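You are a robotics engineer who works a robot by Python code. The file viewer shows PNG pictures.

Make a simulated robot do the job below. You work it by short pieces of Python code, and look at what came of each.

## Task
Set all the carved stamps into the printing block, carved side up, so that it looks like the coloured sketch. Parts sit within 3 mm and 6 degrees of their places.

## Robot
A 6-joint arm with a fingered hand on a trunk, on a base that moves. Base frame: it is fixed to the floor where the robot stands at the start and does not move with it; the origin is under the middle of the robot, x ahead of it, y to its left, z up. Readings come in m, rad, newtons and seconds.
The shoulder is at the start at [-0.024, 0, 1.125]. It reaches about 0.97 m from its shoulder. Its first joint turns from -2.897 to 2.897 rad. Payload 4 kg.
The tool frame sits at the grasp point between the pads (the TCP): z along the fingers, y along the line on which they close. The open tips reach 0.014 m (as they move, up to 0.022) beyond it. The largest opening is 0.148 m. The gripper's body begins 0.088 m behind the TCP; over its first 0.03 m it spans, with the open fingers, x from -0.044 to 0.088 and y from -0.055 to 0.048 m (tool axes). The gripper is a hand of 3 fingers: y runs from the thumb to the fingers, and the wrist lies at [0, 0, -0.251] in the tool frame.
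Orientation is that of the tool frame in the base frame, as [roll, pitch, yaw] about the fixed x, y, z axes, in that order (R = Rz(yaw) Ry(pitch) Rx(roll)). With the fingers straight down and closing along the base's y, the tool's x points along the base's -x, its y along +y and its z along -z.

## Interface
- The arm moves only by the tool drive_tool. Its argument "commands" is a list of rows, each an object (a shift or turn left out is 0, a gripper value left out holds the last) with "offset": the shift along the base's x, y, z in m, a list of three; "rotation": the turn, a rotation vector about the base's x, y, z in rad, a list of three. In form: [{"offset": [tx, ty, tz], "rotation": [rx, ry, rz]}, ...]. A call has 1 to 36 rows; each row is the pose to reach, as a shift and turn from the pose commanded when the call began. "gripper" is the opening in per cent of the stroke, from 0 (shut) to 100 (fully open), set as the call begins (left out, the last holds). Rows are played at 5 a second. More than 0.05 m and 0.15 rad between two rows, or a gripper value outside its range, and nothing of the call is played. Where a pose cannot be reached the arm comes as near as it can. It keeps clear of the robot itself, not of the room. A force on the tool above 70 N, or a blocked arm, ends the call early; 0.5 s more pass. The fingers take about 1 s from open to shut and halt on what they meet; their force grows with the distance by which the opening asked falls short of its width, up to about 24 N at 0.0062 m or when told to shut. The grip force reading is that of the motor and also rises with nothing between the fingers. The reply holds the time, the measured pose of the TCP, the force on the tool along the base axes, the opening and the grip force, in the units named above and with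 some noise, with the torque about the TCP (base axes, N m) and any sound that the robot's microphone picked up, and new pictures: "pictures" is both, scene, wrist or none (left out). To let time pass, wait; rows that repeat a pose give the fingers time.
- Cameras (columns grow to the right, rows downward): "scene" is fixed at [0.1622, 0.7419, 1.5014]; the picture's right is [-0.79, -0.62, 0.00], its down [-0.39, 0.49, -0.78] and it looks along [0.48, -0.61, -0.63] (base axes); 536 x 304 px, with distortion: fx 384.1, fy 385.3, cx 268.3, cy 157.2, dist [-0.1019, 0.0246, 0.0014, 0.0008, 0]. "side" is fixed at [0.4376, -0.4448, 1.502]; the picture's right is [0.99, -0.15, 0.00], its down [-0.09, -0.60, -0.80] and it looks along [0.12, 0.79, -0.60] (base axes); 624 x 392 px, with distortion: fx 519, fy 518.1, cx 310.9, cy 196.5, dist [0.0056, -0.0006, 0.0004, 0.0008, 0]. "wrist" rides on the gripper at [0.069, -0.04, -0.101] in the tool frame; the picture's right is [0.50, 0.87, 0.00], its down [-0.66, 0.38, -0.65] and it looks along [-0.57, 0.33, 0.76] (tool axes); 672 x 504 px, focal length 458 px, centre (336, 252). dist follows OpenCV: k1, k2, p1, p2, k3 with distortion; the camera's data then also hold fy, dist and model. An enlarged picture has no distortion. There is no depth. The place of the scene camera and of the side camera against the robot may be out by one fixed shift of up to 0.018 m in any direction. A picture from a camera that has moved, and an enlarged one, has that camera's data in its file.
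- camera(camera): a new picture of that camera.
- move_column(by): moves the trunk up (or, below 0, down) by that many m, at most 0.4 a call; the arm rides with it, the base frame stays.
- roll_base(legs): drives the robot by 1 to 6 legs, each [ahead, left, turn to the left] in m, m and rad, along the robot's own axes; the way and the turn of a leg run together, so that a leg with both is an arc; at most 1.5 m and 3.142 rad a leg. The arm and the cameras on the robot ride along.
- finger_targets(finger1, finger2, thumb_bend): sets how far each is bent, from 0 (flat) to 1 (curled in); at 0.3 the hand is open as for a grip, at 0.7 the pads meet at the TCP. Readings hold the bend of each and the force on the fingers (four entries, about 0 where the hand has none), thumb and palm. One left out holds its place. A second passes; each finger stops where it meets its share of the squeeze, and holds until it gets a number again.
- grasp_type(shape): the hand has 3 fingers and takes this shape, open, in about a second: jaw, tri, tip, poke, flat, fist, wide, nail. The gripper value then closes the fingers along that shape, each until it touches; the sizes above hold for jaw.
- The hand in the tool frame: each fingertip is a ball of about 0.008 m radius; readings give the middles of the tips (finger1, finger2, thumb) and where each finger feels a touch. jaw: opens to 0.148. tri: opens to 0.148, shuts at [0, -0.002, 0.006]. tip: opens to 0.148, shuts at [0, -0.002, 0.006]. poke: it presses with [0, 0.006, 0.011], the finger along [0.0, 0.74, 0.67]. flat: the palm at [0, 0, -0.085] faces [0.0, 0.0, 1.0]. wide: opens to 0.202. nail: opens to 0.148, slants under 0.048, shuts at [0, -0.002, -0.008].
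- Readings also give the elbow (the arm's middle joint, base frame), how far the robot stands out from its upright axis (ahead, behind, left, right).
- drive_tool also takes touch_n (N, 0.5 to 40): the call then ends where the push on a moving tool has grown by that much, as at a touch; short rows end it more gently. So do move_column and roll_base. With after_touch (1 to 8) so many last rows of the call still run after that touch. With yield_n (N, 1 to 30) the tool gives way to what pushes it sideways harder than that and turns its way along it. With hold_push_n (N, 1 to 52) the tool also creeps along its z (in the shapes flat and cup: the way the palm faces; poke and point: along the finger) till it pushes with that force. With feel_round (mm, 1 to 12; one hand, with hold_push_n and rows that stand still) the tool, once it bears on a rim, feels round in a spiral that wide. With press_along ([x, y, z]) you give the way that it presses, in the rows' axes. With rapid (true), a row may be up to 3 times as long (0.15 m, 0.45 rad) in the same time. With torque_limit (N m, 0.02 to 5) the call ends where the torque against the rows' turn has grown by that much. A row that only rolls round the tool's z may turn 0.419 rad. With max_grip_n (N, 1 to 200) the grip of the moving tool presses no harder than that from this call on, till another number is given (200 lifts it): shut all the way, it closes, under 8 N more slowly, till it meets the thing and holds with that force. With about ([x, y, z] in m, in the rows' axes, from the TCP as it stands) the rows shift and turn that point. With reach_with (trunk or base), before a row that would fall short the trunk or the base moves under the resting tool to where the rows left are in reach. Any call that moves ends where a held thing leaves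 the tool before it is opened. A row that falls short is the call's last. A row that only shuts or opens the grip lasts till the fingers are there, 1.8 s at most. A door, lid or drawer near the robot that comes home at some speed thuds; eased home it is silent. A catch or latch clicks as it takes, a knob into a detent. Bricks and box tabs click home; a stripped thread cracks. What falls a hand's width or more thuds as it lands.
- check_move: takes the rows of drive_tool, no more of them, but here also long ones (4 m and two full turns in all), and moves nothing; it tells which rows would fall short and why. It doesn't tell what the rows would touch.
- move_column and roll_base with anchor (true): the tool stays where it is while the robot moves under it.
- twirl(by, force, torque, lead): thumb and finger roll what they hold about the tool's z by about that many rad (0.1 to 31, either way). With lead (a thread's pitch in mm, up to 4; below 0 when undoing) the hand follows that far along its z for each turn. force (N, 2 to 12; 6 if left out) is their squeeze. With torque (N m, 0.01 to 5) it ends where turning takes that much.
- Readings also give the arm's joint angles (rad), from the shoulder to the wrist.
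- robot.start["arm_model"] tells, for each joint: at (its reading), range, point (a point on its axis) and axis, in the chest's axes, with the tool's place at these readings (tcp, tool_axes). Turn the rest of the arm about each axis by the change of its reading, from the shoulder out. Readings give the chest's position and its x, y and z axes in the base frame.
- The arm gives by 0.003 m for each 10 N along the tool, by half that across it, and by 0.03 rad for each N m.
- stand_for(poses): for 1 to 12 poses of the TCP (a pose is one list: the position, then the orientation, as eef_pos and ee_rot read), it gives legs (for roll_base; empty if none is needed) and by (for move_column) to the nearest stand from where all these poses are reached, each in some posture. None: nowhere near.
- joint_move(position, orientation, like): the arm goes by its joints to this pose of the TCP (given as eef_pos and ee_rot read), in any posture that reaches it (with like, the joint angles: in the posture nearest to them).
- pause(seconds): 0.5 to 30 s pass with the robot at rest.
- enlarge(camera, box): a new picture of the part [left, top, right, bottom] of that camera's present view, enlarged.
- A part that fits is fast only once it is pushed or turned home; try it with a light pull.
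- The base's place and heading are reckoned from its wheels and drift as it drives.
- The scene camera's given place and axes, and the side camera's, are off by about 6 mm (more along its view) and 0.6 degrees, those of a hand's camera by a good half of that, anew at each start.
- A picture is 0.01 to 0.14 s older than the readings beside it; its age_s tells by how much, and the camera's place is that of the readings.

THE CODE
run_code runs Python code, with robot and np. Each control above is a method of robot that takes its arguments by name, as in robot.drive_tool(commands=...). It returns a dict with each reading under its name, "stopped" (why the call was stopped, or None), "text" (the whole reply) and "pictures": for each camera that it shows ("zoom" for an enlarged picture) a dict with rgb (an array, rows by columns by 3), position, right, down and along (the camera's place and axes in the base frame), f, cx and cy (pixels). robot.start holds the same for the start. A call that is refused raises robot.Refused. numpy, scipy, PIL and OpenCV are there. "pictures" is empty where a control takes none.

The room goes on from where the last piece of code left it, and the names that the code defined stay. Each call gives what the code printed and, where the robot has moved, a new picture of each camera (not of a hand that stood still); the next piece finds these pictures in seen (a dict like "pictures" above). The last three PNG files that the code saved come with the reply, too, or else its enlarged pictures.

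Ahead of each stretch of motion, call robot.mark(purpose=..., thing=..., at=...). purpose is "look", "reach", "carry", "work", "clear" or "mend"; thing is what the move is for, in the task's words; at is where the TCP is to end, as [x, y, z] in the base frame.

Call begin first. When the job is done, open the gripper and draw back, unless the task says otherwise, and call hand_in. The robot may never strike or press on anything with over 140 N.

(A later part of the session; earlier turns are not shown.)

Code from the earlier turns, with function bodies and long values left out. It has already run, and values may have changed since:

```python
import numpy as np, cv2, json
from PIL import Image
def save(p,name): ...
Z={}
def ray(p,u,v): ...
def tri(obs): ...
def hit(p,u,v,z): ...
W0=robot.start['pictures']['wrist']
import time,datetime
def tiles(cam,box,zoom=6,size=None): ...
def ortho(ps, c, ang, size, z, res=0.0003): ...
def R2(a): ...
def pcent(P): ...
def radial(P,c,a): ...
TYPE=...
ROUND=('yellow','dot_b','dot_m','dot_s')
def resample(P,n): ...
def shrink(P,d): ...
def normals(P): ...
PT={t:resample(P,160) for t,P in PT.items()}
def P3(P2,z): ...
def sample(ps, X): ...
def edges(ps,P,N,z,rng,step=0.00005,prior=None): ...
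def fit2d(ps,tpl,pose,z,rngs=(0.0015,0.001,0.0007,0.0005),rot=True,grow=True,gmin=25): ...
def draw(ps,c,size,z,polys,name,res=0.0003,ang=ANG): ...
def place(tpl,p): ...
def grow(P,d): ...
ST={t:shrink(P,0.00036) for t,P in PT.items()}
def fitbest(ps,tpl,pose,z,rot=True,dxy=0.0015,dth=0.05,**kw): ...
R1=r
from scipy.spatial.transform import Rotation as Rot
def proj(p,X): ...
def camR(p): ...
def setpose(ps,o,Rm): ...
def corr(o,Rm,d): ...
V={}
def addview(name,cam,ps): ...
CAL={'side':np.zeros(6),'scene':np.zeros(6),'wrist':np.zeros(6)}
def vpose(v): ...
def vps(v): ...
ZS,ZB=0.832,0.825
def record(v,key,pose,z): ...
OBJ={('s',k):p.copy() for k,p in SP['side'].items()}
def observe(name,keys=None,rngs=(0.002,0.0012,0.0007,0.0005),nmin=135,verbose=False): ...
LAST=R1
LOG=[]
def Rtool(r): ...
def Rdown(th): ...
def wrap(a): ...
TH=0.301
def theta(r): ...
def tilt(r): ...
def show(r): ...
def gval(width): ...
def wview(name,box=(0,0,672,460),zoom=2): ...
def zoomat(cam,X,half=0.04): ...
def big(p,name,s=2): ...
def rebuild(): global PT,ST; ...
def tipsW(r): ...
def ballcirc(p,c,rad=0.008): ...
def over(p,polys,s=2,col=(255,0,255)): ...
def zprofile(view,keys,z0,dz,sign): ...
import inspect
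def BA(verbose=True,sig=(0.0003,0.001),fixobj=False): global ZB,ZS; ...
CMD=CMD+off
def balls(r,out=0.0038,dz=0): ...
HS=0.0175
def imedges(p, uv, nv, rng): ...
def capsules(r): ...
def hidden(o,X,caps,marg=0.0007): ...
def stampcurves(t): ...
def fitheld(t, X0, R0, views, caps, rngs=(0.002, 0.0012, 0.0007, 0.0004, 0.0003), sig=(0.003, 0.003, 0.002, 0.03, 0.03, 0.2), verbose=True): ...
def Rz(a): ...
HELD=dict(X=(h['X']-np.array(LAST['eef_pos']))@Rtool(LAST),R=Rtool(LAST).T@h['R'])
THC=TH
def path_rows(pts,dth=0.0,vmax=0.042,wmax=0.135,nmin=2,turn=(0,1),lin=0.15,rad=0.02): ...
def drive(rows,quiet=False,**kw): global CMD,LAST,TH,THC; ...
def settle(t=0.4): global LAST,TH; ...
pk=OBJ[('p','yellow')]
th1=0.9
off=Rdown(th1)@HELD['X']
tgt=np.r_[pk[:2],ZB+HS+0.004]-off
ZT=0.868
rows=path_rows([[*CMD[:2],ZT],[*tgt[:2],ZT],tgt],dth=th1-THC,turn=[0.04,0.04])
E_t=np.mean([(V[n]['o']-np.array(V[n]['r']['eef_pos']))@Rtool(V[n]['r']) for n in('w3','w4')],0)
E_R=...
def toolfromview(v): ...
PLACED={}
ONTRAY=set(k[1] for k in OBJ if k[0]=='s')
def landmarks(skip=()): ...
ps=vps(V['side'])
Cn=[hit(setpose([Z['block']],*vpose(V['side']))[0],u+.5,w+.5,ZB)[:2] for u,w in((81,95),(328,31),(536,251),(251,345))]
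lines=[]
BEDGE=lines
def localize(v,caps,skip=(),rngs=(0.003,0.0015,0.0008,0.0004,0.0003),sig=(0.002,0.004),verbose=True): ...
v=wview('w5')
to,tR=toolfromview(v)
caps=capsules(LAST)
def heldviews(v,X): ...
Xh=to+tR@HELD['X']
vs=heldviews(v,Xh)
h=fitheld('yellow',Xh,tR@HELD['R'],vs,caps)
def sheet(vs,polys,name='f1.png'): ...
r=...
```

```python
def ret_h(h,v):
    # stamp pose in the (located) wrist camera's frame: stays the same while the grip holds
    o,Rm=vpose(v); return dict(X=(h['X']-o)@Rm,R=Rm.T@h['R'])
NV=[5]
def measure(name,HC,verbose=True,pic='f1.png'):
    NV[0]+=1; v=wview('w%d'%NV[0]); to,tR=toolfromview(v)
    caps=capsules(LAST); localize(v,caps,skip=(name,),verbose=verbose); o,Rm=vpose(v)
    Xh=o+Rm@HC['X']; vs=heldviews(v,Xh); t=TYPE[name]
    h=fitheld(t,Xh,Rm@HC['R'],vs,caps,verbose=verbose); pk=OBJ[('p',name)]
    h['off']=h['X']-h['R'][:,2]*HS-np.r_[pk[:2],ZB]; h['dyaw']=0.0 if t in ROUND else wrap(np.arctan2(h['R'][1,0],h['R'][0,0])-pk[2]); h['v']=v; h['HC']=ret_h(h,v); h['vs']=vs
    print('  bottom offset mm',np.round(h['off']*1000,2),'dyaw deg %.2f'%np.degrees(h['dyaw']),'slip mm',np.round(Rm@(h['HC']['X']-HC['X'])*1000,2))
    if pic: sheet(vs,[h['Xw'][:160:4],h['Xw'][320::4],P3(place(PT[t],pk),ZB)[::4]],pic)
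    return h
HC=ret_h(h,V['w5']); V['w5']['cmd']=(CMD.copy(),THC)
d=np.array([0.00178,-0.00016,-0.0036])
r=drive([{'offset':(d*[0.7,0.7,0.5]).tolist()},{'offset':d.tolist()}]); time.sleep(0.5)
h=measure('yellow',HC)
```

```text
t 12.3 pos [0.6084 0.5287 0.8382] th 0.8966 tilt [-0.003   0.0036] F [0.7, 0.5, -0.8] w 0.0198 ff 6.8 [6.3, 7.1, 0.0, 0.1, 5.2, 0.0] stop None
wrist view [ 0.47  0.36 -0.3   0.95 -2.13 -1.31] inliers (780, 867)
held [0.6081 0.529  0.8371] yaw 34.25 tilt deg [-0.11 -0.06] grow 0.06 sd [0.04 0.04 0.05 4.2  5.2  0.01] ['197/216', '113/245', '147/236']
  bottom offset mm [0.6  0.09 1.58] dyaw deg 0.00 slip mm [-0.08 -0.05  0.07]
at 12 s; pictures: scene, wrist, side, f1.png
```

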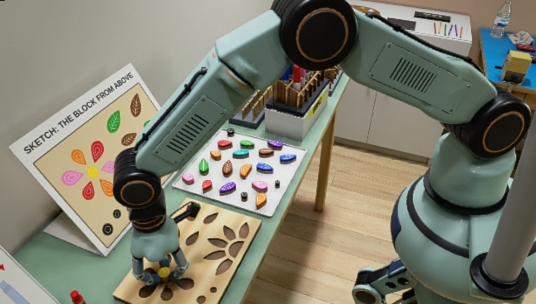

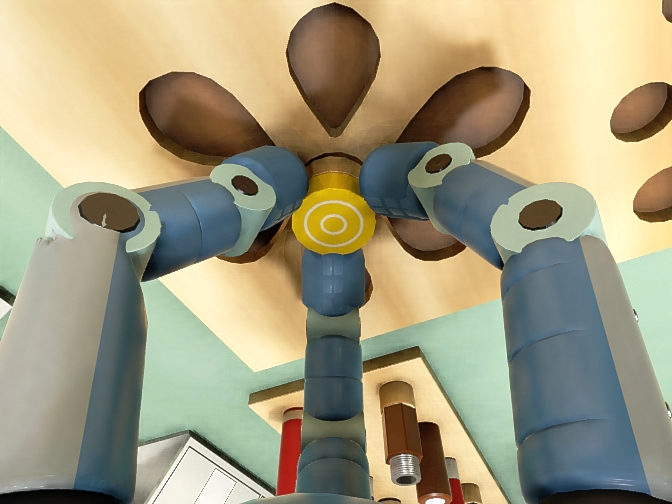

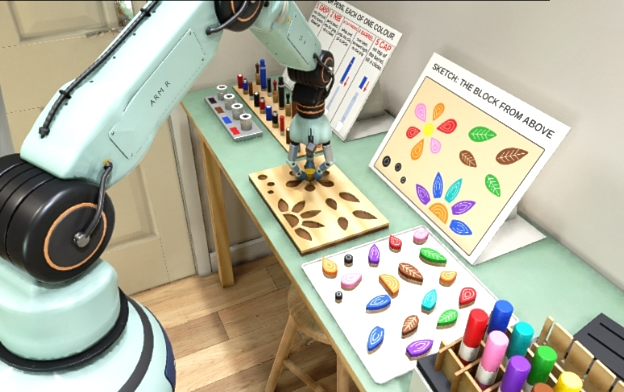

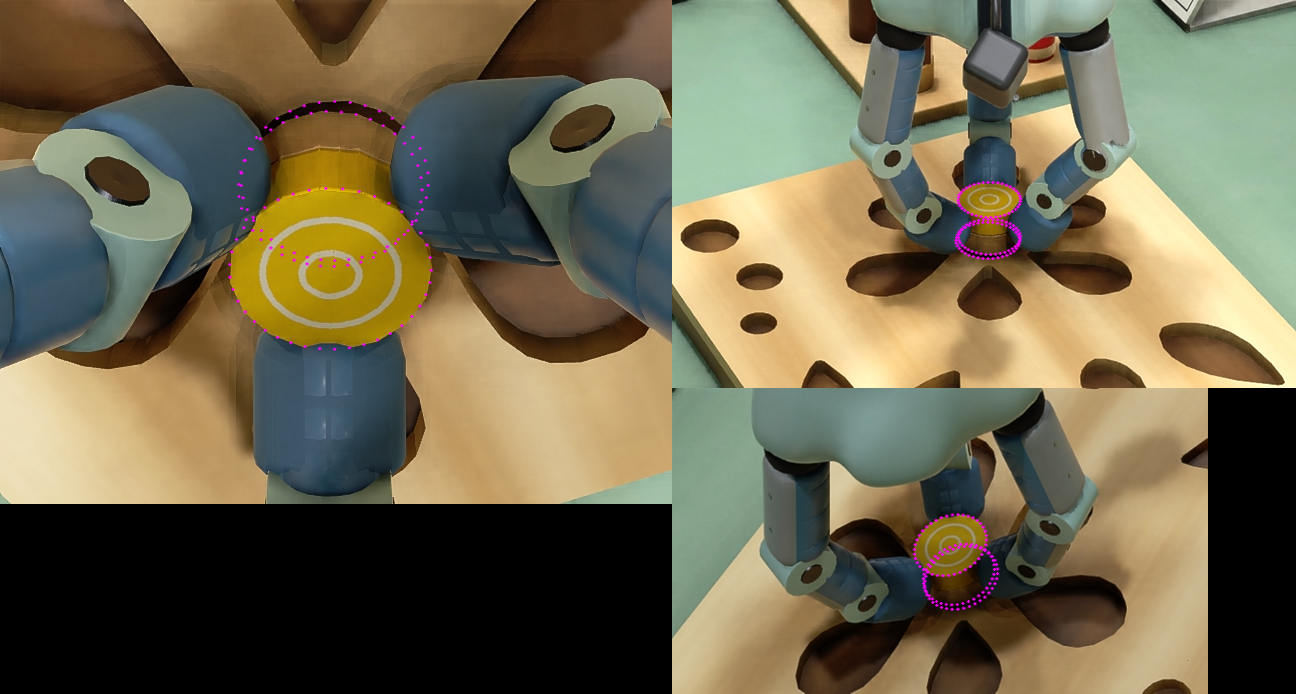

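```python
h['v']['cmd']=(CMD.copy(),THC)
d=np.array([-0.0005,-0.0001,-0.0007])
r=drive([{'offset':d.tolist()}]*3)
h=measure('yellow',h['HC'])
```

```text
t 13.0 pos [0.6078 0.5286 0.8374] th 0.8966 tilt [-0.003   0.0036] F [-0.1, -0.8, 0.1] w 0.021 ff 6.7 [7.1, 7.2, 0.0, 0.0, 5.3, 0.0] stop None
wrist view [-0.17 -0.04  0.44  0.54 -1.47  0.07] inliers (788, 859)
held [0.6072 0.5285 0.8365] yaw 34.24 tilt deg [-0.9  -1.29] grow 0.09 sd [0.04 0.04 0.04 4.43 5.4  0.01] ['187/213', '121/224', '161/228']
  bottom offset mm [-0.09 -0.04  0.99] dyaw deg 0.00 slip mm [-0.18 -0.01  0.3 ]
at 13 s; pictures: scene, wrist, side, f1.png
```

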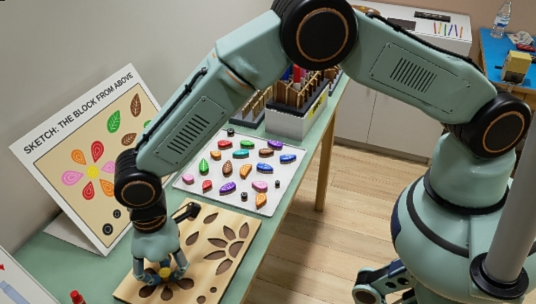

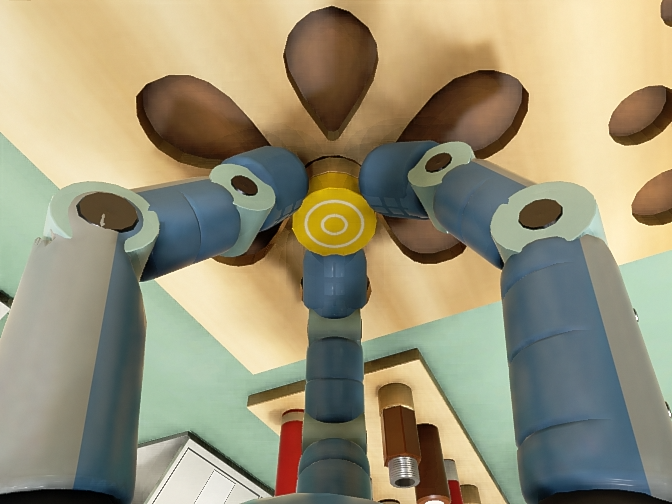

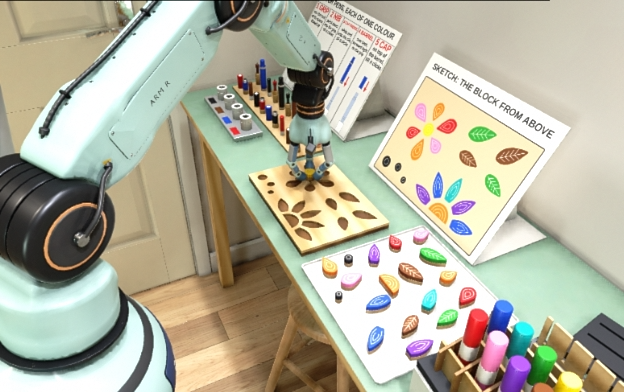

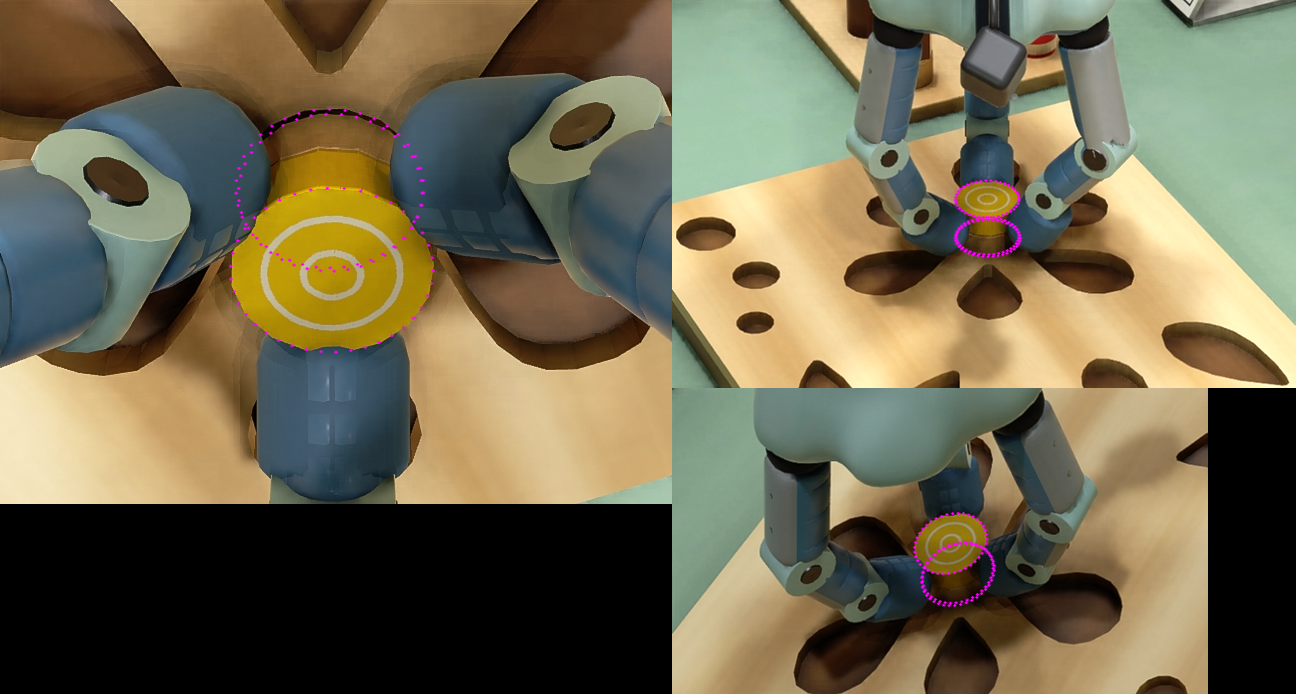

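```python
for r in LOG[-3:]: print(r['fingertips'],r.get('touch'),r['bend'],r.get('mean force'))
h['v']['cmd']=(CMD.copy(),THC)
r=drive([{'offset':[0,0,-0.001*i]} for i in (1,2,3,3.5)],touch_n=3); print(r['fingertips'],r.get('touch'))
h=measure('yellow',h['HC'])
```

```text
[[0.0147, 0.0092, 0.0062], [-0.0165, 0.0102, 0.0055], [0.0008, -0.0169, 0.0067]] [[0.0084, 0.0075, 0.0068], [-0.0105, 0.0061, 0.0062], [-0.0004, -0.0117, 0.0067]] [0.65, 0.64, 0.65] None
[[0.0147, 0.0092, 0.0062], [-0.0165, 0.0102, 0.0055], [0.0008, -0.0169, 0.0067]] [[0.0089, 0.0075, 0.0053], [-0.011, 0.0066, 0.0059], [0.0003, -0.011, 0.0059]] [0.65, 0.64, 0.65] None
[[0.0147, 0.0092, 0.0062], [-0.0157, 0.0096, 0.0049], [0.0004, -0.0157, 0.0046]] [[0.0099, 0.0071, 0.006], [-0.0119, 0.0085, 0.0053], [0.0001, -0.0106, 0.0051]] [0.65, 0.65, 0.65] [0.09, 0.16, -0.59]
t 14.2 pos [0.6082 0.5289 0.8337] th 0.8966 tilt [-0.0022  0.003 ] F [0.6, -1.4, 0.0] w 0.0214 ff 7.1 [7.0, 6.6, 0.0, 0.0, 5.8, 0.0] stop None
[[0.0147, 0.0092, 0.0062], [-0.0157, 0.0096, 0.0049], [-0.0001, -0.0167, 0.0057]] [[0.0101, 0.0074, 0.0063], [-0.0111, 0.0088, 0.0053], [0.0004, -0.0115, 0.005]]
wrist view [ 0.63 -0.03 -0.27  0.64 -2.19 -0.27] inliers (744, 826)
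held [0.6072 0.529  0.8335] yaw 34.23 tilt deg [-1.68 -2.11] grow 0.04 sd [0.04 0.05 0.05 4.96 5.99 0.01] ['179/217', '95/211', '112/216']
  bottom offset mm [ 0.16  0.66 -1.98] dyaw deg 0.00 slip mm [-0.06 -0.29  0.12]
at 14 s; pictures: scene, wrist, side, f1.png
```

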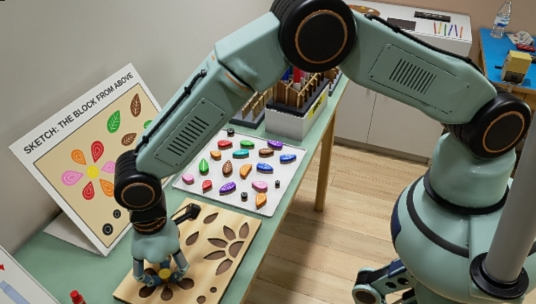

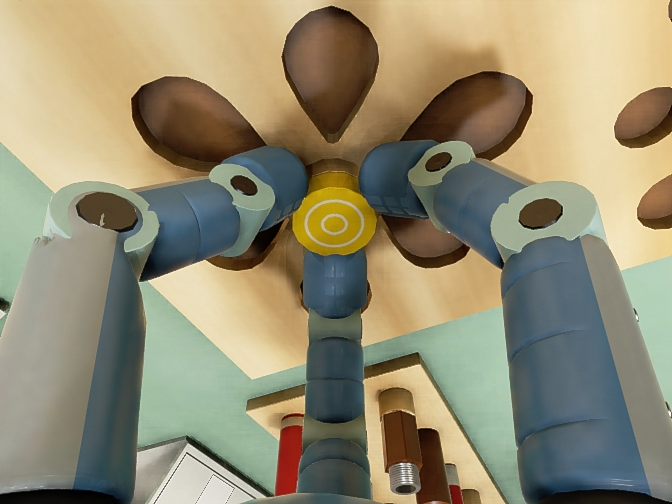

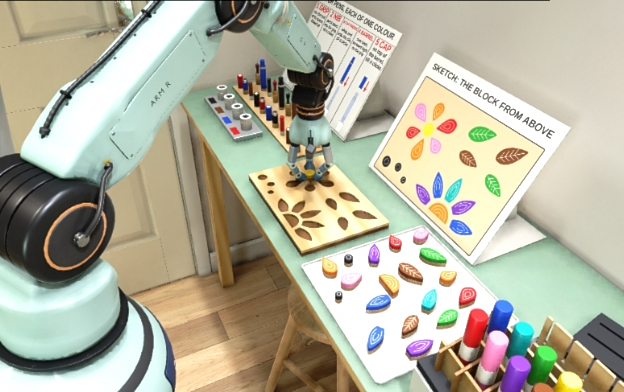

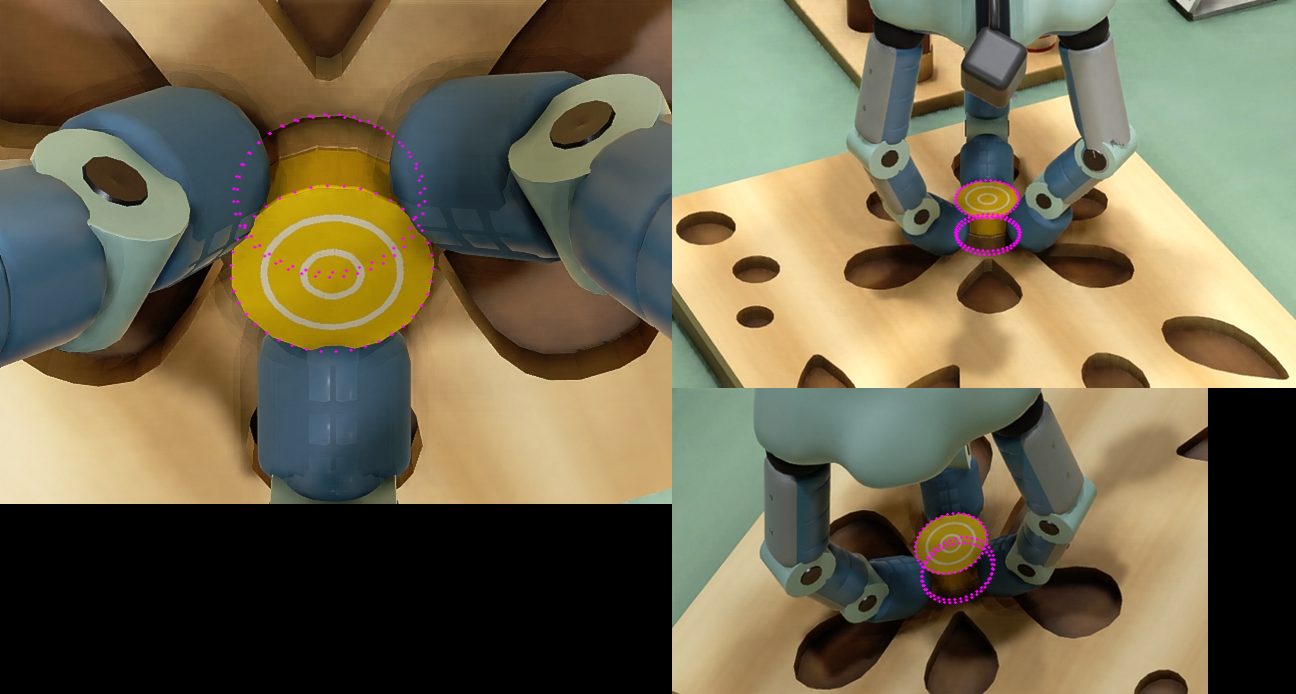

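```python
h['v']['cmd']=(CMD.copy(),THC)
robot.mark(purpose='clear',thing='yellow flower-centre stamp',at=(CMD+[0,0,0.03]).tolist())
r=drive([{'offset':[0,0,0]}],gripper=gval(0.030)); print(r['text'])
def seated(name,pic='f1.png',v=None):
    pk=OBJ[('p',name)]; t=TYPE[name]; X=np.r_[pk[:2],ZB-0.006+HS]; caps=capsules(LAST)
    if v is None:
        NV[0]+=1; v=wview('w%d'%NV[0]); PLACED[name]=None; localize(v,caps,skip=(name,),verbose=False)
    vs=heldviews(v,X); best=None
    for dz in (0,0.002,0.004,0.006):
        h=fitheld(t,X+[0,0,dz],Rz(pk[2]),vs,caps,verbose=False,rngs=(0.0012,0.0007,0.0004,0.0003))
        if best is None or h['nin']>best['nin']: best=h
        if h['frac']>0.6: break
    h=best; yaw=np.arctan2(h['R'][1,0],h['R'][0,0]); dy=0 if t in ROUND else wrap(yaw-pk[2])
    print(name,'top offset from seat mm',np.round((h['X']-X)*1000,2),'dyaw %.2f'%np.degrees(dy),'tilt',np.round(np.degrees(h['R'][:2,2]),2),h['inl'])
    h['ok']=abs(h['X'][2]-X[2])<0.0005 and np.linalg.norm(h['R'][:2,2])<0.025
    if h['ok']: PLACED[name]=np.r_[h['X'][:2],pk[2]+dy]
    if pic: sheet(vs,[h['Xw'][:160:4]],pic)
    return h
hs=seated('yellow')
```

```text
t 15.4 pos [0.608  0.5293 0.8337] th 0.8966 tilt [-0.003   0.0036] F [-0.8, 0.0, -1.3] w 0.0282 ff 0.0 [0.1, 0.0, 0.0, 0.1, 0.0, 0.0] stop None
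time_s: 15.4
eef_pos: [0.608, 0.5293, 0.8337]
ee_rot: [3.137, 0.001, -2.245]
contact_force: [-0.8, 0.0, -1.3]
mean force: [0.24, -0.53, -0.36]
torque: [-0.01, 0.03, -0.02]
width: 0.0282
finger_force: 0.0
shape: jaw
bend: [0.62, 0.62, 0.62]
finger forces: [0.1, 0.0, 0.0, 0.1, 0.0, 0.0]
fingertips: [[0.0196, 0.011, 0.006], [-0.0187, 0.0122, 0.006], [-0.0001, -0.0228, 0.0064]]
joint angles: [-0.576, 0.869, 0.0, 1.375, -0.096, 0.785, -1.529]
elbow: [0.445, 0.3113, 1.302]
joints allow a turn about the tool's z of: [4.538, -1.396]
trunk travel left (down, up): [-0.275, 0.042]
robot x, y, heading: [0.2442, 0.0686, 0.303]
stands out: [0.542, 0.278, 0.392, 0.26]
chest position: [0.1943, 0.0554, 1.129]
chest axes: [[0.9469, 0.2932, -0.1322], [-0.2958, 0.9553, 0.0], [0.1263, 0.0391, 0.9912]]
yellow top offset from seat mm [-0.13  0.04  0.54] dyaw 0.00 tilt [-0.45 -0.81] ['191/218', '137/249', '142/237']
at 15 s; pictures: scene, wrist, side, f1.png
```

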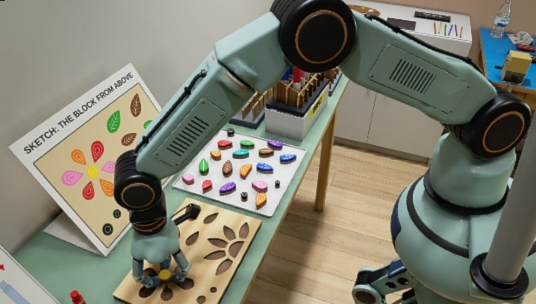

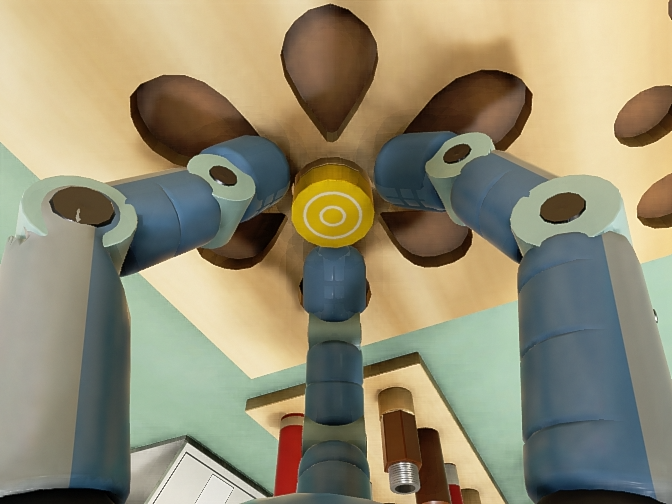

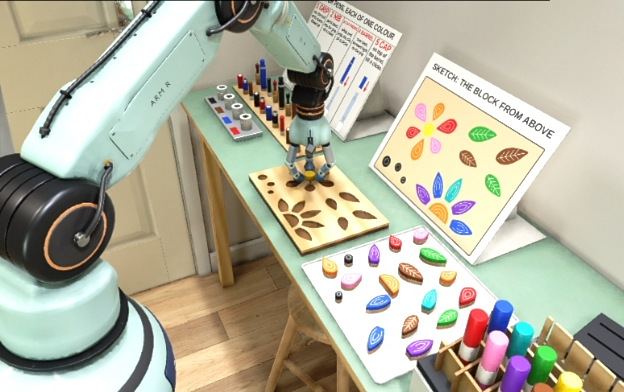

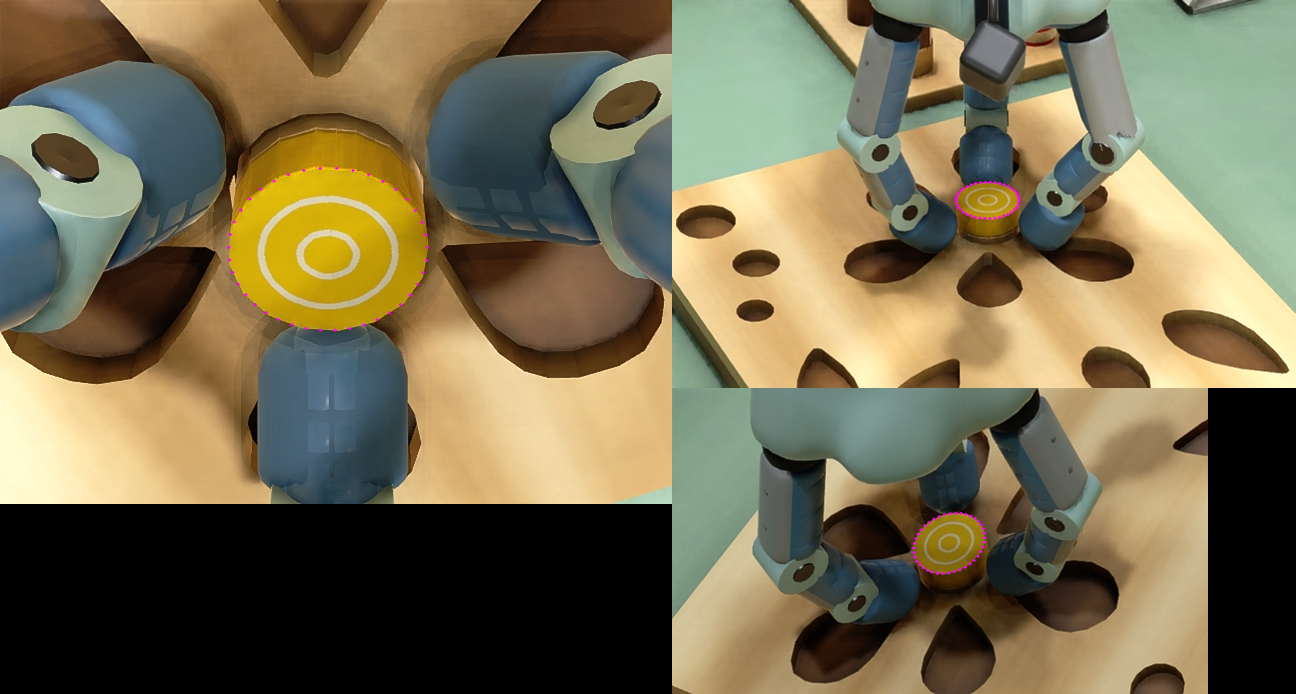

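```python
src=inspect.getsource(fitheld) if False else None
def fitheld(t,X0,R0,views,caps,rngs=(0.002,0.0012,0.0007,0.0004,0.0003),sig=(0.003,0.003,0.002,0.03,0.03,0.2),verbose=True,zmin=None):
    P,Tn,N,lv=stampcurves(t); x=np.zeros(7); sg=np.r_[sig,0.00015]
    if t in ROUND: sg[5]=1e-5
    if zmin is None: zmin=ZB+0.0002 if X0[1]-0.3*X0[0]>0.105 else 0
    def geo(x):
        Rm=Rot.from_rotvec(x[3:6]).as_matrix()@R0; return (P+N*x[6])@Rm.T+X0+x[:3],Rm
    for rng in rngs:
        Xw,Rm=geo(x); Js=[];es=[];info=[]
        for p in views:
            D=p['position']-Xw; dist=np.linalg.norm(D,axis=1); f=((N@Rm.T)*D).sum(1)/dist
            s=((lv==0)|(f>0.2))&~hidden(p['position'],Xw,caps)&(Xw[:,2]>zmin)
            if s.sum()<5: info.append(np.zeros(0,int)); continue
            uv=proj(p,Xw[s]); tv=proj(p,Xw[s]+(Tn[s]@Rm.T)*1e-4)-uv; tv/=np.linalg.norm(tv,axis=1)[:,None]; nv=np.stack([tv[:,1],-tv[:,0]],1)
            sc=p['f']/((Xw[s]-p['position'])@p['along'])
            e,G,ok=imedges(p,uv,nv,rng*sc)
            J=np.stack([((proj(p,geo(x+np.eye(7)[i]*1e-5)[0][s])-uv)*nv).sum(1)/1e-5 for i in range(7)],1)
            wv=1.0 if sc.mean()>4000 else 0.7
            Js.append((J/sc[:,None])[ok]*wv); es.append((e/sc)[ok]*wv); info.append(lv[s][ok])
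        J=np.vstack(Js); e=np.concatenate(es); w=np.ones(len(e)); c=max(0.00008,rng/6)
        for it in range(12):
            A=np.vstack([J*w[:,None]/0.0003,np.diag(1/sg)]); dx=np.linalg.lstsq(A,np.r_[e*w/0.0003,-x/sg],rcond=None)[0]; res=e-J@dx; w=1/(1+(res/c)**2)**0.75
        x=x+dx
    Xw,Rm=geo(x); sd=np.sqrt(np.diag(np.linalg.inv(A.T@A))); j=0; txt=[]
    for l in info: txt.append('%d/%d'%((abs(res[j:j+len(l)])<0.00015).sum(),len(l))); j+=len(l)
    out=dict(X=X0+x[:3],R=Rm,grow=x[6],sd=sd,Xw=Xw,inl=txt,frac=float((abs(res)<0.00015).mean()),nin=int((abs(res)<0.00015).sum()))
    if verbose: print('held',np.round(out['X'],5),'yaw %.2f'%np.degrees(np.arctan2(Rm[1,0],Rm[0,0])),'tilt deg',np.round(np.degrees(Rm[:2,2]),2),'grow %.2f'%(x[6]*1000),'sd',np.round(sd[:6]*1000,2),txt)
    return out
hs=seated('yellow',v=V['w9'],pic=None)
BA()
for k,p in OBJ.items(): print(k,p[:2],round(np.degrees(p[2]),1))
```

```text
yellow top offset from seat mm [-0.13  0.05  0.51] dyaw 0.00 tilt [-0.44 -0.89] ['188/211', '160/224', '158/212']
ZS 0.8219 ZB 0.8180 +-0.0005
{'side': array([13.3, -2.4,  8.4,  4.6,  7. ,  1.1]), 'scene': array([-14.4,   6.5,  10.7,  -5.1,   0.1,  -3.3]), 'wrist': array([ 1.3,  2.5, -1.6,  1.8, -4.2,  6.3])}
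wrist sd [0.63 1.58 1.28 0.82 2.08 2.28]
  side 38 rms mm 0.027 max 0.09 [0. 0. 0. 0. 0. 0.]
  scene 38 rms mm 0.030 max 0.10 [0. 0. 0. 0. 0. 0.]
  w1 31 rms mm 0.023 max 0.06 [-0.32 -0.2   0.16 -0.07 -0.74  1.66]
  w2 9 rms mm 0.047 max 0.14 [ 0.05  0.68 -0.57 -0.59  0.15 -1.42]
  w3 4 rms mm 0.035 max 0.05 [-0.04 -0.23 -0.12 -0.22  0.49  0.13]
  w4 5 rms mm 0.037 max 0.09 [ 0.26 -0.15  0.61  1.28  0.14  0.04]
  w5 4 rms mm 0.020 max 0.03 [ 0.01  0.12 -0.07 -0.18 -0.19 -0.13]
('s', 'petP_s') [0.795  0.2962] 18.5
('s', 'leafG_b') [0.7975 0.2377] -42.8
('s', 'petO_s') [0.8067 0.1802] 14.4
('s', 'petR_b') [0.8232 0.1309] -139.5
('s', 'petR_s') [0.7385 0.2839] 104.0
('s', 'leafB_b') [0.7425 0.2026] -55.3
('s', 'ray3') [0.755  0.1311] 51.7
('s', 'leafG_s') [0.7719 0.0897] -156.1
('s', 'ray1') [0.6895 0.2573] 74.7
('s', 'half') [0.6995 0.1802] 16.2
('s', 'leafB_s') [0.705  0.0856] -137.6
('s', 'ray4') [0.705  0.0395] 16.1
('s', 'ray2') [0.667  0.1397] -162.1
('s', 'dot_m') [0.6388 0.2533] 0.0
('s', 'petP_b') [0.6305 0.2004] 18.5
('s', 'petO_b') [0.5988 0.2383] 109.2
('s', 'dot_s') [0.6018 0.1664] 0.0
('s', 'ray5') [0.642  0.0687] -128.0
('s', 'dot_b') [0.849  0.0741] 0.0
('p', 'petO_s') [0.6436 0.5436] -158.2
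('p', 'petR_b') [0.6424 0.5035] 142.2
('p', 'petP_s') [0.6036 0.4928] 82.0
('p', 'petO_b') [0.5694 0.514 ] 21.9
('p', 'petR_s') [0.5796 0.5529] -38.1
('p', 'petP_b') [0.615  0.5719] -98.0
('p', 'yellow') [0.6089 0.5297] 0.0
('p', 'leafG_b') [0.6816 0.4438] -48.2
('p', 'leafB_b') [0.6988 0.3776] -33.2
('p', 'leafB_s') [0.6401 0.4269] -78.1
('p', 'leafG_s') [0.6508 0.3589] -93.1
('p', 'ray1') [0.5357 0.4357] 92.9
('p', 'ray2') [0.5686 0.4262] 54.7
('p', 'ray3') [0.5885 0.3985] 16.7
('p', 'ray4') [0.5872 0.3644] -21.2
('p', 'ray5') [0.5652 0.3383] -59.3
('p', 'half') [0.548  0.3862] 16.7
('p', 'dot_b') [0.5017 0.5496] 0.0
('p', 'dot_m') [0.5182 0.5192] 0.0
('p', 'dot_s') [0.5148 0.4889] 0.0
at 15 s; pictures: 157_zoom.png, 158_zoom.png, 159_zoom.png
```

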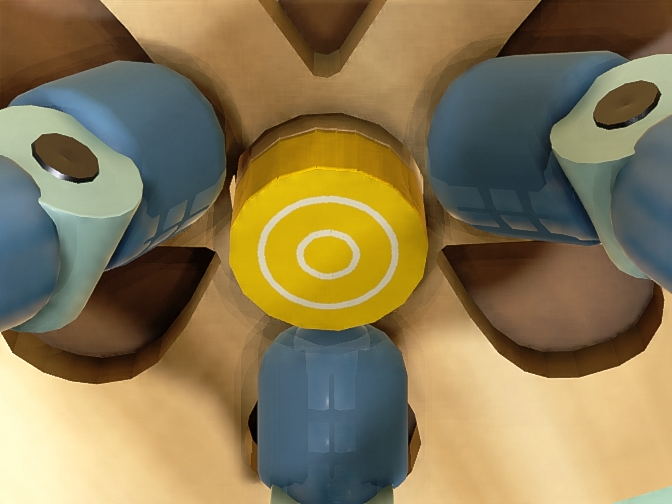

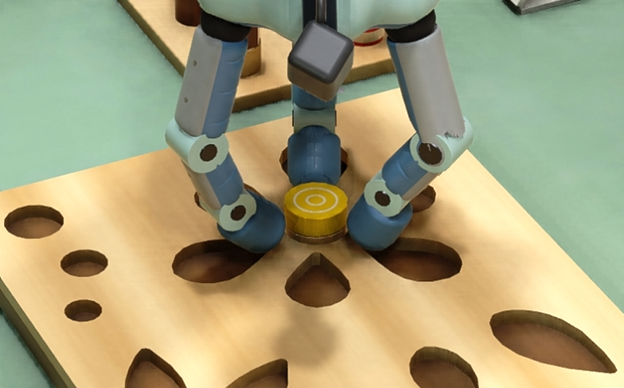

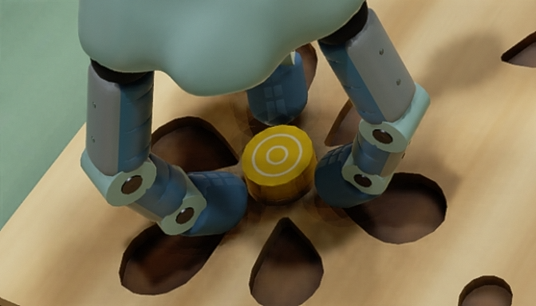

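```python
def blockedges():
    global BEDGE
    ps=vps(V['side']); Cn=[hit(setpose([Z['block']],*vpose(V['side']))[0],u+.5,w+.5,ZB)[:2] for u,w in((81,95),(328,31),(536,251),(251,345))]
    lines=[]
    for a,b in zip(Cn,Cn[1:]+Cn[:1]):
        t=np.linspace(0.05,0.95,100); d=(b-a)/np.linalg.norm(b-a); n=np.array([d[1],-d[0]]); P=a+np.outer(t,b-a)
        e,G,ok=edges(ps,P,np.tile(n,(100,1)),ZB,0.0015); c=np.polyfit(t[ok],e[ok],1); ok&=abs(np.polyval(c,t)-e)<0.0002; c=np.polyfit(t[ok],e[ok],1)
        lines.append((a+n*c[1],b+n*(c[0]+c[1])))
    BEDGE=lines
blockedges()
RB=0.0095
NA=np.radians(np.arange(0,360,1.0)); NN=np.stack([np.cos(NA),np.sin(NA)],1)
SUP={t:(P@NN.T).max(0) for t,P in ST.items()}
def contacts(t,C,psi):
    # C (m,2) grasp centres, psi direction of one finger; returns radii (m,3), normal angles (m,3), sphere centres (m,3,2)
    rs=[];ns=[];ss=[]
    for i in range(3):
        a=psi+i*2*np.pi/3; u=np.array([np.cos(a),np.sin(a)]); nu=NN@u; s=nu>0.05
        q=((SUP[t][s]+RB)[None]-C@NN[s].T)/nu[s]; j=q.argmin(1); r=q[np.arange(len(C)),j]
        rs.append(r); ns.append(NA[s][j]); ss.append(C+r[:,None]*u)
    return np.stack(rs,1),np.stack(ns,1),np.stack(ss,1)
def sdist(t,pose,X):
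    Q=(X-pose[:2])@R2(pose[2]); return (Q@NN[::3].T-SUP[t][::3]).max(-1)
def fingerclear(S,U,hc,obst):
    # S (...,2) sphere centres, U (...,2) outward directions, hc centre height over the obstacles' tops
    best=np.full(S.shape[:-1],0.05)
    for t,pose in obst:
        for l in (0,0.0035,0.007,0.0105):
            d=np.maximum(sdist(t,pose,S+U*l*np.sin(0.87)),0); z=max(hc+l*np.cos(0.87),0)
            best=np.minimum(best,np.hypot(d,z)-RB-0.0002)
    return best
def relpose(a,b): return np.r_[(b[:2]-a[:2])@R2(a[2]),b[2]-a[2]]
CAND={}
def cands(t):
    if t in CAND: return CAND[t]
    g=np.arange(-0.022,0.0221,0.0005); C=np.stack(np.meshgrid(g,g),-1).reshape(-1,2); C=C[sdist(t,np.zeros(3),C)<0.002]
    out=[]
    for psi in np.radians(np.arange(0,120,3.0)):
        r,n,S=contacts(t,C,psi); A=psi+np.arange(3)*2*np.pi/3; beta=abs(wrap(n-A))
        ok=(r.min(1)>0.0118)&(beta.max(1)<np.radians(58))
        out.append(dict(c=C[ok],psi=np.full(ok.sum(),psi),r=r[ok],n=n[ok],S=S[ok],beta=beta[ok]))
    D={k:np.concatenate([o[k] for o in out]) for k in out[0]}
    A=D['psi'][:,None]+np.arange(3)*2*np.pi/3; D['U']=np.stack([np.cos(A),np.sin(A)],-1)
    Nn=np.stack([np.cos(D['n']),np.sin(D['n'])],-1); D['P']=D['S']-RB*Nn
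    # contact on a corner?
    dn=[]
    for s in(-1,1):
        Tt=np.stack([-Nn[...,1],Nn[...,0]],-1); dn.append(sdist(t,np.zeros(3),D['P']+s*0.003*Tt))
    D['corner']=(dn[0]+dn[1]).max(1)
    D['spread']=np.ptp(D['r'],axis=1); CAND[t]=D; return D
def placeclear(name,placed,hc=0.0015,D=None):
    D=D or cands(TYPE[name]); pk=OBJ[('p',name)]
    ob=[(TYPE[k],relpose(pk,OBJ[('p',k)])) for k in placed if np.linalg.norm(OBJ[('p',k)][:2]-pk[:2])<0.085]
    return fingerclear(D['S'],D['U'],hc,ob)
def desc(D,i): return 'c %s psi %d r %s normals %s beta %s'%(np.round(D['c'][i]*1000,1),round(np.degrees(D['psi'][i])),np.round(D['r'][i]*1000,1),np.round(np.degrees(wrap(D['n'][i]))),np.round(np.degrees(D['beta'][i])))
def report(name,placed):
    D=cands(TYPE[name]); cl=placeclear(name,placed); m=cl.min(1); print('==',name,placed)
    for need in (0.0005,0.002,0.0035):
        for sp in (0.0015,0.006,0.03):
            ok=(m>need)&(D['spread']<sp)&(D['corner']<0.0022)
            if ok.any():
                i=np.where(ok)[0][np.argmin(D['beta'][ok].max(1)+D['spread'][ok]*10)]; print('  clear>%.1f spread<%.1f'%(need*1000,sp*1000),desc(D,i),'cl',np.round(cl[i]*1000,1))
report('petR_b',['yellow','petO_s','petP_s']); report('petR_b',['yellow','petO_s']); report('petO_s',['yellow','petR_b']);report('petO_s',['yellow','petR_b','petP_b'])
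report('ray2',['half']); report('ray2',['half','ray3']); report('ray2',['ray3']); report('ray2',['ray3','ray1']); report('ray2',['half','ray3','ray1'])
report('half',['ray1','ray3','ray5']); report('half',['ray2','ray3','ray4']);report('half',['ray1','ray2']); report('half',['ray2','ray4']); report('half',['ray1','ray2','ray4','ray5'])
```

```text
[ 2.3 34.3  5.7]
  clear>3.5 spread<30.0 c [-9.5  2. ] psi 84 r [18.9 16.  29.6] normals [ 102. -165.  -58.] beta [18.  9. 22.] cl [ 3.5 35.4  5.5]
== petO_s ['yellow', 'petR_b', 'petP_b']
== ray2 ['half']
  clear>0.5 spread<1.5 c [8.5 3. ] psi 12 r [24.2 23.1 24.5] normals [ 44.  96. -85.] beta [32. 36. 23.] cl [50.  15.5 23.6]
  clear>0.5 spread<6.0 c [5. 1.] psi 15 r [27.9 25.8 22.2] normals [ 46. 105. -86.] beta [31. 30. 19.] cl [50.   9.6 22.1]
  clear>0.5 spread<30.0 c [4.5 0.5] psi 15 r [28.7 26.2 21.7] normals [ 44. 106. -86.] beta [29. 29. 19.] cl [50.   8.9 21.7]
  clear>2.0 spread<1.5 c [8.5 3. ] psi 12 r [24.2 23.1 24.5] normals [ 44.  96. -85.] beta [32. 36. 23.] cl [50.  15.5 23.6]
  clear>2.0 spread<6.0 c [5. 1.] psi 15 r [27.9 25.8 22.2] normals [ 46. 105. -86.] beta [31. 30. 19.] cl [50.   9.6 22.1]
  clear>2.0 spread<30.0 c [4.5 0.5] psi 15 r [28.7 26.2 21.7] normals [ 44. 106. -86.] beta [29. 29. 19.] cl [50.   8.9 21.7]
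  clear>3.5 spread<1.5 c [8.5 3. ] psi 12 r [24.2 23.1 24.5] normals [ 44.  96. -85.] beta [32. 36. 23.] cl [50.  15.5 23.6]
  clear>3.5 spread<6.0 c [5. 1.] psi 15 r [27.9 25.8 22.2] normals [ 46. 105. -86.] beta [31. 30. 19.] cl [50.   9.6 22.1]
  clear>3.5 spread<30.0 c [4.5 0.5] psi 15 r [28.7 26.2 21.7] normals [ 44. 106. -86.] beta [29. 29. 19.] cl [50.   8.9 21.7]
== ray2 ['half', 'ray3']
  clear>0.5 spread<30.0 c [10.5  1. ] psi 24 r [21.4 30.6 20.3] normals [ 56. 106. -78.] beta [32. 38. 18.] cl [38.4  7.9  0.7]
  clear>2.0 spread<30.0 c [12.  0.] psi 24 r [21.3 32.3 18.9] normals [ 50. 106. -75.] beta [26. 38. 21.] cl [38.6  8.   2. ]
  clear>3.5 spread<30.0 c [13.   1.5] psi 27 r [18.7 32.2 19.8] normals [ 56. 106. -74.] beta [29. 41. 19.] cl [38.3  7.9  3.7]
== ray2 ['ray3']
  clear>0.5 spread<1.5 c [-6.5 -0.5] psi 63 r [23.  23.6 22.9] normals [  83. -180.  -80.] beta [20.  3. 23.] cl [31.8  5.2  0.6]
  clear>0.5 spread<6.0 c [-3.5  0. ] psi 60 r [22.3 26.6 22.3] normals [  78. -180.  -78.] beta [18.  0. 18.] cl [32.9  6.7  2.1]
  clear>0.5 spread<30.0 c [11.  0.] psi 60 r [17.7 41.1 17.7] normals [  64. -180.  -64.] beta [4. 0. 4.] cl [36.   6.7 14. ]
  clear>2.0 spread<1.5 c [-7. -1.] psi 69 r [22.8 23.3 23.6] normals [  85. -178.  -78.] beta [16.  7. 27.] cl [31.   2.7  2.2]
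  clear>2.0 spread<6.0 c [-3.5  0. ] psi 60 r [22.3 26.6 22.3] normals [  78. -180.  -78.] beta [18.  0. 18.] cl [32.9  6.7  2.1]
  clear>2.0 spread<30.0 c [11.  0.] psi 60 r [17.7 41.1 17.7] normals [  64. -180.  -64.] beta [4. 0. 4.] cl [36.   6.7 14. ]
  clear>3.5 spread<6.0 c [-3.  0.] psi 63 r [21.9 27.1 22.6] normals [  80. -180.  -76.] beta [17.  3. 19.] cl [32.7  5.5  3.6]
  clear>3.5 spread<30.0 c [11.  0.] psi 60 r [17.7 41.1 17.7] normals [  64. -180.  -64.] beta [4. 0. 4.] cl [36.   6.7 14. ]
== ray2 ['ray3', 'ray1']
  clear>0.5 spread<6.0 c [-3.5  0. ] psi 60 r [22.3 26.6 22.3] normals [  78. -180.  -78.] beta [18.  0. 18.] cl [2.2 6.7 2.1]
  clear>0.5 spread<30.0 c [11.  0.] psi 60 r [17.7 41.1 17.7] normals [  64. -180.  -64.] beta [4. 0. 4.] cl [14.1  6.7 14. ]
  clear>2.0 spread<6.0 c [-3.5  0. ] psi 60 r [22.3 26.6 22.3] normals [  78. -180.  -78.] beta [18.  0. 18.] cl [2.2 6.7 2.1]
  clear>2.0 spread<30.0 c [11.  0.] psi 60 r [17.7 41.1 17.7] normals [  64. -180.  -64.] beta [4. 0. 4.] cl [14.1  6.7 14. ]
  clear>3.5 spread<30.0 c [11.  0.] psi 60 r [17.7 41.1 17.7] normals [  64. -180.  -64.] beta [4. 0. 4.] cl [14.1  6.7 14. ]
== ray2 ['half', 'ray3', 'ray1']
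  clear>0.5 spread<30.0 c [20.5  6. ] psi 9 r [11.9 16.4 26.2] normals [ 43.  75. -74.] beta [34. 54. 37.] cl [28.6  0.7  1.8]
== half ['ray1', 'ray3', 'ray5']
  clear>0.5 spread<1.5 c [4. 0.] psi 60 r [24.1 23.7 24.1] normals [  39. -180.  -39.] beta [21.  0. 21.] cl [ 5.1 24.8  4.9]
  clear>0.5 spread<6.0 c [2. 0.] psi 60 r [25.7 21.7 25.7] normals [  42. -180.  -42.] beta [18.  0. 18.] cl [ 3.2 24.8  3.1]
  clear>0.5 spread<30.0 c [-0.5  0. ] psi 60 r [27.6 19.2 27.6] normals [  45. -180.  -46.] beta [15.  0. 14.] cl [ 1.  24.8  0.9]
  clear>2.0 spread<1.5 c [4. 0.] psi 60 r [24.1 23.7 24.1] normals [  39. -180.  -39.] beta [21.  0. 21.] cl [ 5.1 24.8  4.9]
  clear>2.0 spread<6.0 c [2. 0.] psi 60 r [25.7 21.7 25.7] normals [  42. -180.  -42.] beta [18.  0. 18.] cl [ 3.2 24.8  3.1]
  clear>2.0 spread<30.0 c [2. 0.] psi 60 r [25.7 21.7 25.7] normals [  42. -180.  -42.] beta [18.  0. 18.] cl [ 3.2 24.8  3.1]
  clear>3.5 spread<1.5 c [4. 0.] psi 60 r [24.1 23.7 24.1] normals [  39. -180.  -39.] beta [21.  0. 21.] cl [ 5.1 24.8  4.9]
  clear>3.5 spread<6.0 c [2.5 0. ] psi 60 r [25.3 22.2 25.3] normals [  41. -180.  -41.] beta [19.  0. 19.] cl [ 3.7 24.8  3.6]
  clear>3.5 spread<30.0 c [2.5 0. ] psi 60 r [25.3 22.2 25.3] normals [  41. -180.  -41.] beta [19.  0. 19.] cl [ 3.7 24.8  3.6]
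== half ['ray2', 'ray3', 'ray4']
== half ['ray1', 'ray2']
  clear>0.5 spread<1.5 c [ 1.5 -7.5] psi 30 r [24.6 24.5 23.9] normals [  10. -180.  -70.] beta [20. 30. 20.] cl [ 0.5 20.4 39.8]
  clear>0.5 spread<6.0 c [ 2.5 -8.5] psi 33 r [24.2 24.9 22. ] normals [  10. -180.  -66.] beta [23. 27. 21.] cl [ 0.5 22.2 38.2]
  clear>0.5 spread<30.0 c [ 2.5 -8.5] psi 33 r [24.2 24.9 22. ] normals [  10. -180.  -66.] beta [23. 27. 21.] cl [ 0.5 22.2 38.2]
  clear>2.0 spread<1.5 c [ 1. -8.] psi 27 r [24.7 24.7 24. ] normals [   8. -180.  -74.] beta [19. 33. 19.] cl [ 2.1 19.7 41. ]
  clear>2.0 spread<6.0 c [  2.5 -10.5] psi 33 r [24.5 24.9 20.1] normals [   7. -180.  -67.] beta [26. 27. 20.] cl [ 2.2 24.1 38.3]
  clear>2.0 spread<30.0 c [  2.5 -10.5] psi 33 r [24.5 24.9 20.1] normals [   7. -180.  -67.] beta [26. 27. 20.] cl [ 2.2 24.1 38.3]
  clear>3.5 spread<1.5 c [ 0.5 -8.5] psi 24 r [24.8 25.  24. ] normals [   4. -180.  -78.] beta [20. 36. 18.] cl [ 3.8 18.9 42.1]
  clear>3.5 spread<6.0 c [  1.5 -11. ] psi 30 r [25.1 24.5 20.4] normals [   4. -180.  -70.] beta [26. 30. 20.] cl [ 3.6 23.5 39.8]
  clear>3.5 spread<30.0 c [  2.5 -12. ] psi 33 r [24.7 24.9 18.6] normals [   4. -180.  -67.] beta [29. 27. 20.] cl [ 3.5 25.4 38.4]
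== half ['ray2', 'ray4']
  clear>0.5 spread<1.5 c [ 1.5 -7.5] psi 30 r [24.6 24.5 23.9] normals [  10. -180.  -70.] beta [20. 30. 20.] cl [ 0.5 27.2  1.8]
  clear>0.5 spread<6.0 c [ 1.5 -9.5] psi 33 r [25.5 23.8 21.5] normals [  10. -180.  -68.] beta [23. 27. 19.] cl [ 0.8 29.1  0.6]
  clear>0.5 spread<30.0 c [ 1.5 -9.5] psi 33 r [25.5 23.8 21.5] normals [  10. -180.  -68.] beta [23. 27. 19.] cl [ 0.8 29.1  0.6]
  clear>2.0 spread<1.5 c [1. 8.] psi 93 r [24.  24.7 24.7] normals [  75. -180.   -7.] beta [18. 33. 20.] cl [ 3.5 26.8  2. ]
  clear>2.0 spread<6.0 c [ 1.  -9.5] psi 30 r [25.4 23.9 22. ] normals [   8. -180.  -70.] beta [22. 30. 20.] cl [ 2.  28.4  2.3]
  clear>2.0 spread<30.0 c [ 0. 12.] psi 87 r [19.6 22.1 27.5] normals [  70. -180.   -7.] beta [17. 27. 26.] cl [ 2.1 28.7  2. ]
  clear>3.5 spread<1.5 c [ 0.5 -8.5] psi 24 r [24.8 25.  24. ] normals [   4. -180.  -78.] beta [20. 36. 18.] cl [ 3.8 26.4  5.3]
  clear>3.5 spread<6.0 c [ 0.5 10. ] psi 93 r [22.1 24.1 25.5] normals [  77. -180.   -4.] beta [16. 33. 23.] cl [ 3.9 28.1  3.6]
  clear>3.5 spread<30.0 c [-0.5 12.5] psi 90 r [19.5 22.2 27.4] normals [  77. -180.   -4.] beta [13. 30. 26.] cl [ 3.7 29.   3.8]
== half ['ray1', 'ray2', 'ray4', 'ray5']
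  clear>0.5 spread<6.0 c [-6.5  0.5] psi 0 r [29.8 26.2 26.3] normals [   2.  177. -178.] beta [ 2. 57. 58.] cl [4.9 5.  5.7]
  clear>0.5 spread<30.0 c [-6.5  0.5] psi 0 r [29.8 26.2 26.3] normals [   2.  177. -178.] beta [ 2. 57. 58.] cl [4.9 5.  5.7]
  clear>2.0 spread<6.0 c [-6.5  0.5] psi 0 r [29.8 26.2 26.3] normals [   2.  177. -178.] beta [ 2. 57. 58.] cl [4.9 5.  5.7]
  clear>2.0 spread<30.0 c [-6.5  0.5] psi 0 r [29.8 26.2 26.3] normals [   2.  177. -178.] beta [ 2. 57. 58.] cl [4.9 5.  5.7]
  clear>3.5 spread<6.0 c [-6.5  0.5] psi 0 r [29.8 26.2 26.3] normals [   2.  177. -178.] beta [ 2. 57. 58.] cl [4.9 5.  5.7]
  clear>3.5 spread<30.0 c [-6.5  0.5] psi 0 r [29.8 26.2 26.3] normals [   2.  177. -178.] beta [ 2. 57. 58.] cl [4.9 5.  5.7]
at 15 s; pictures: none, as the robot has not moved
```

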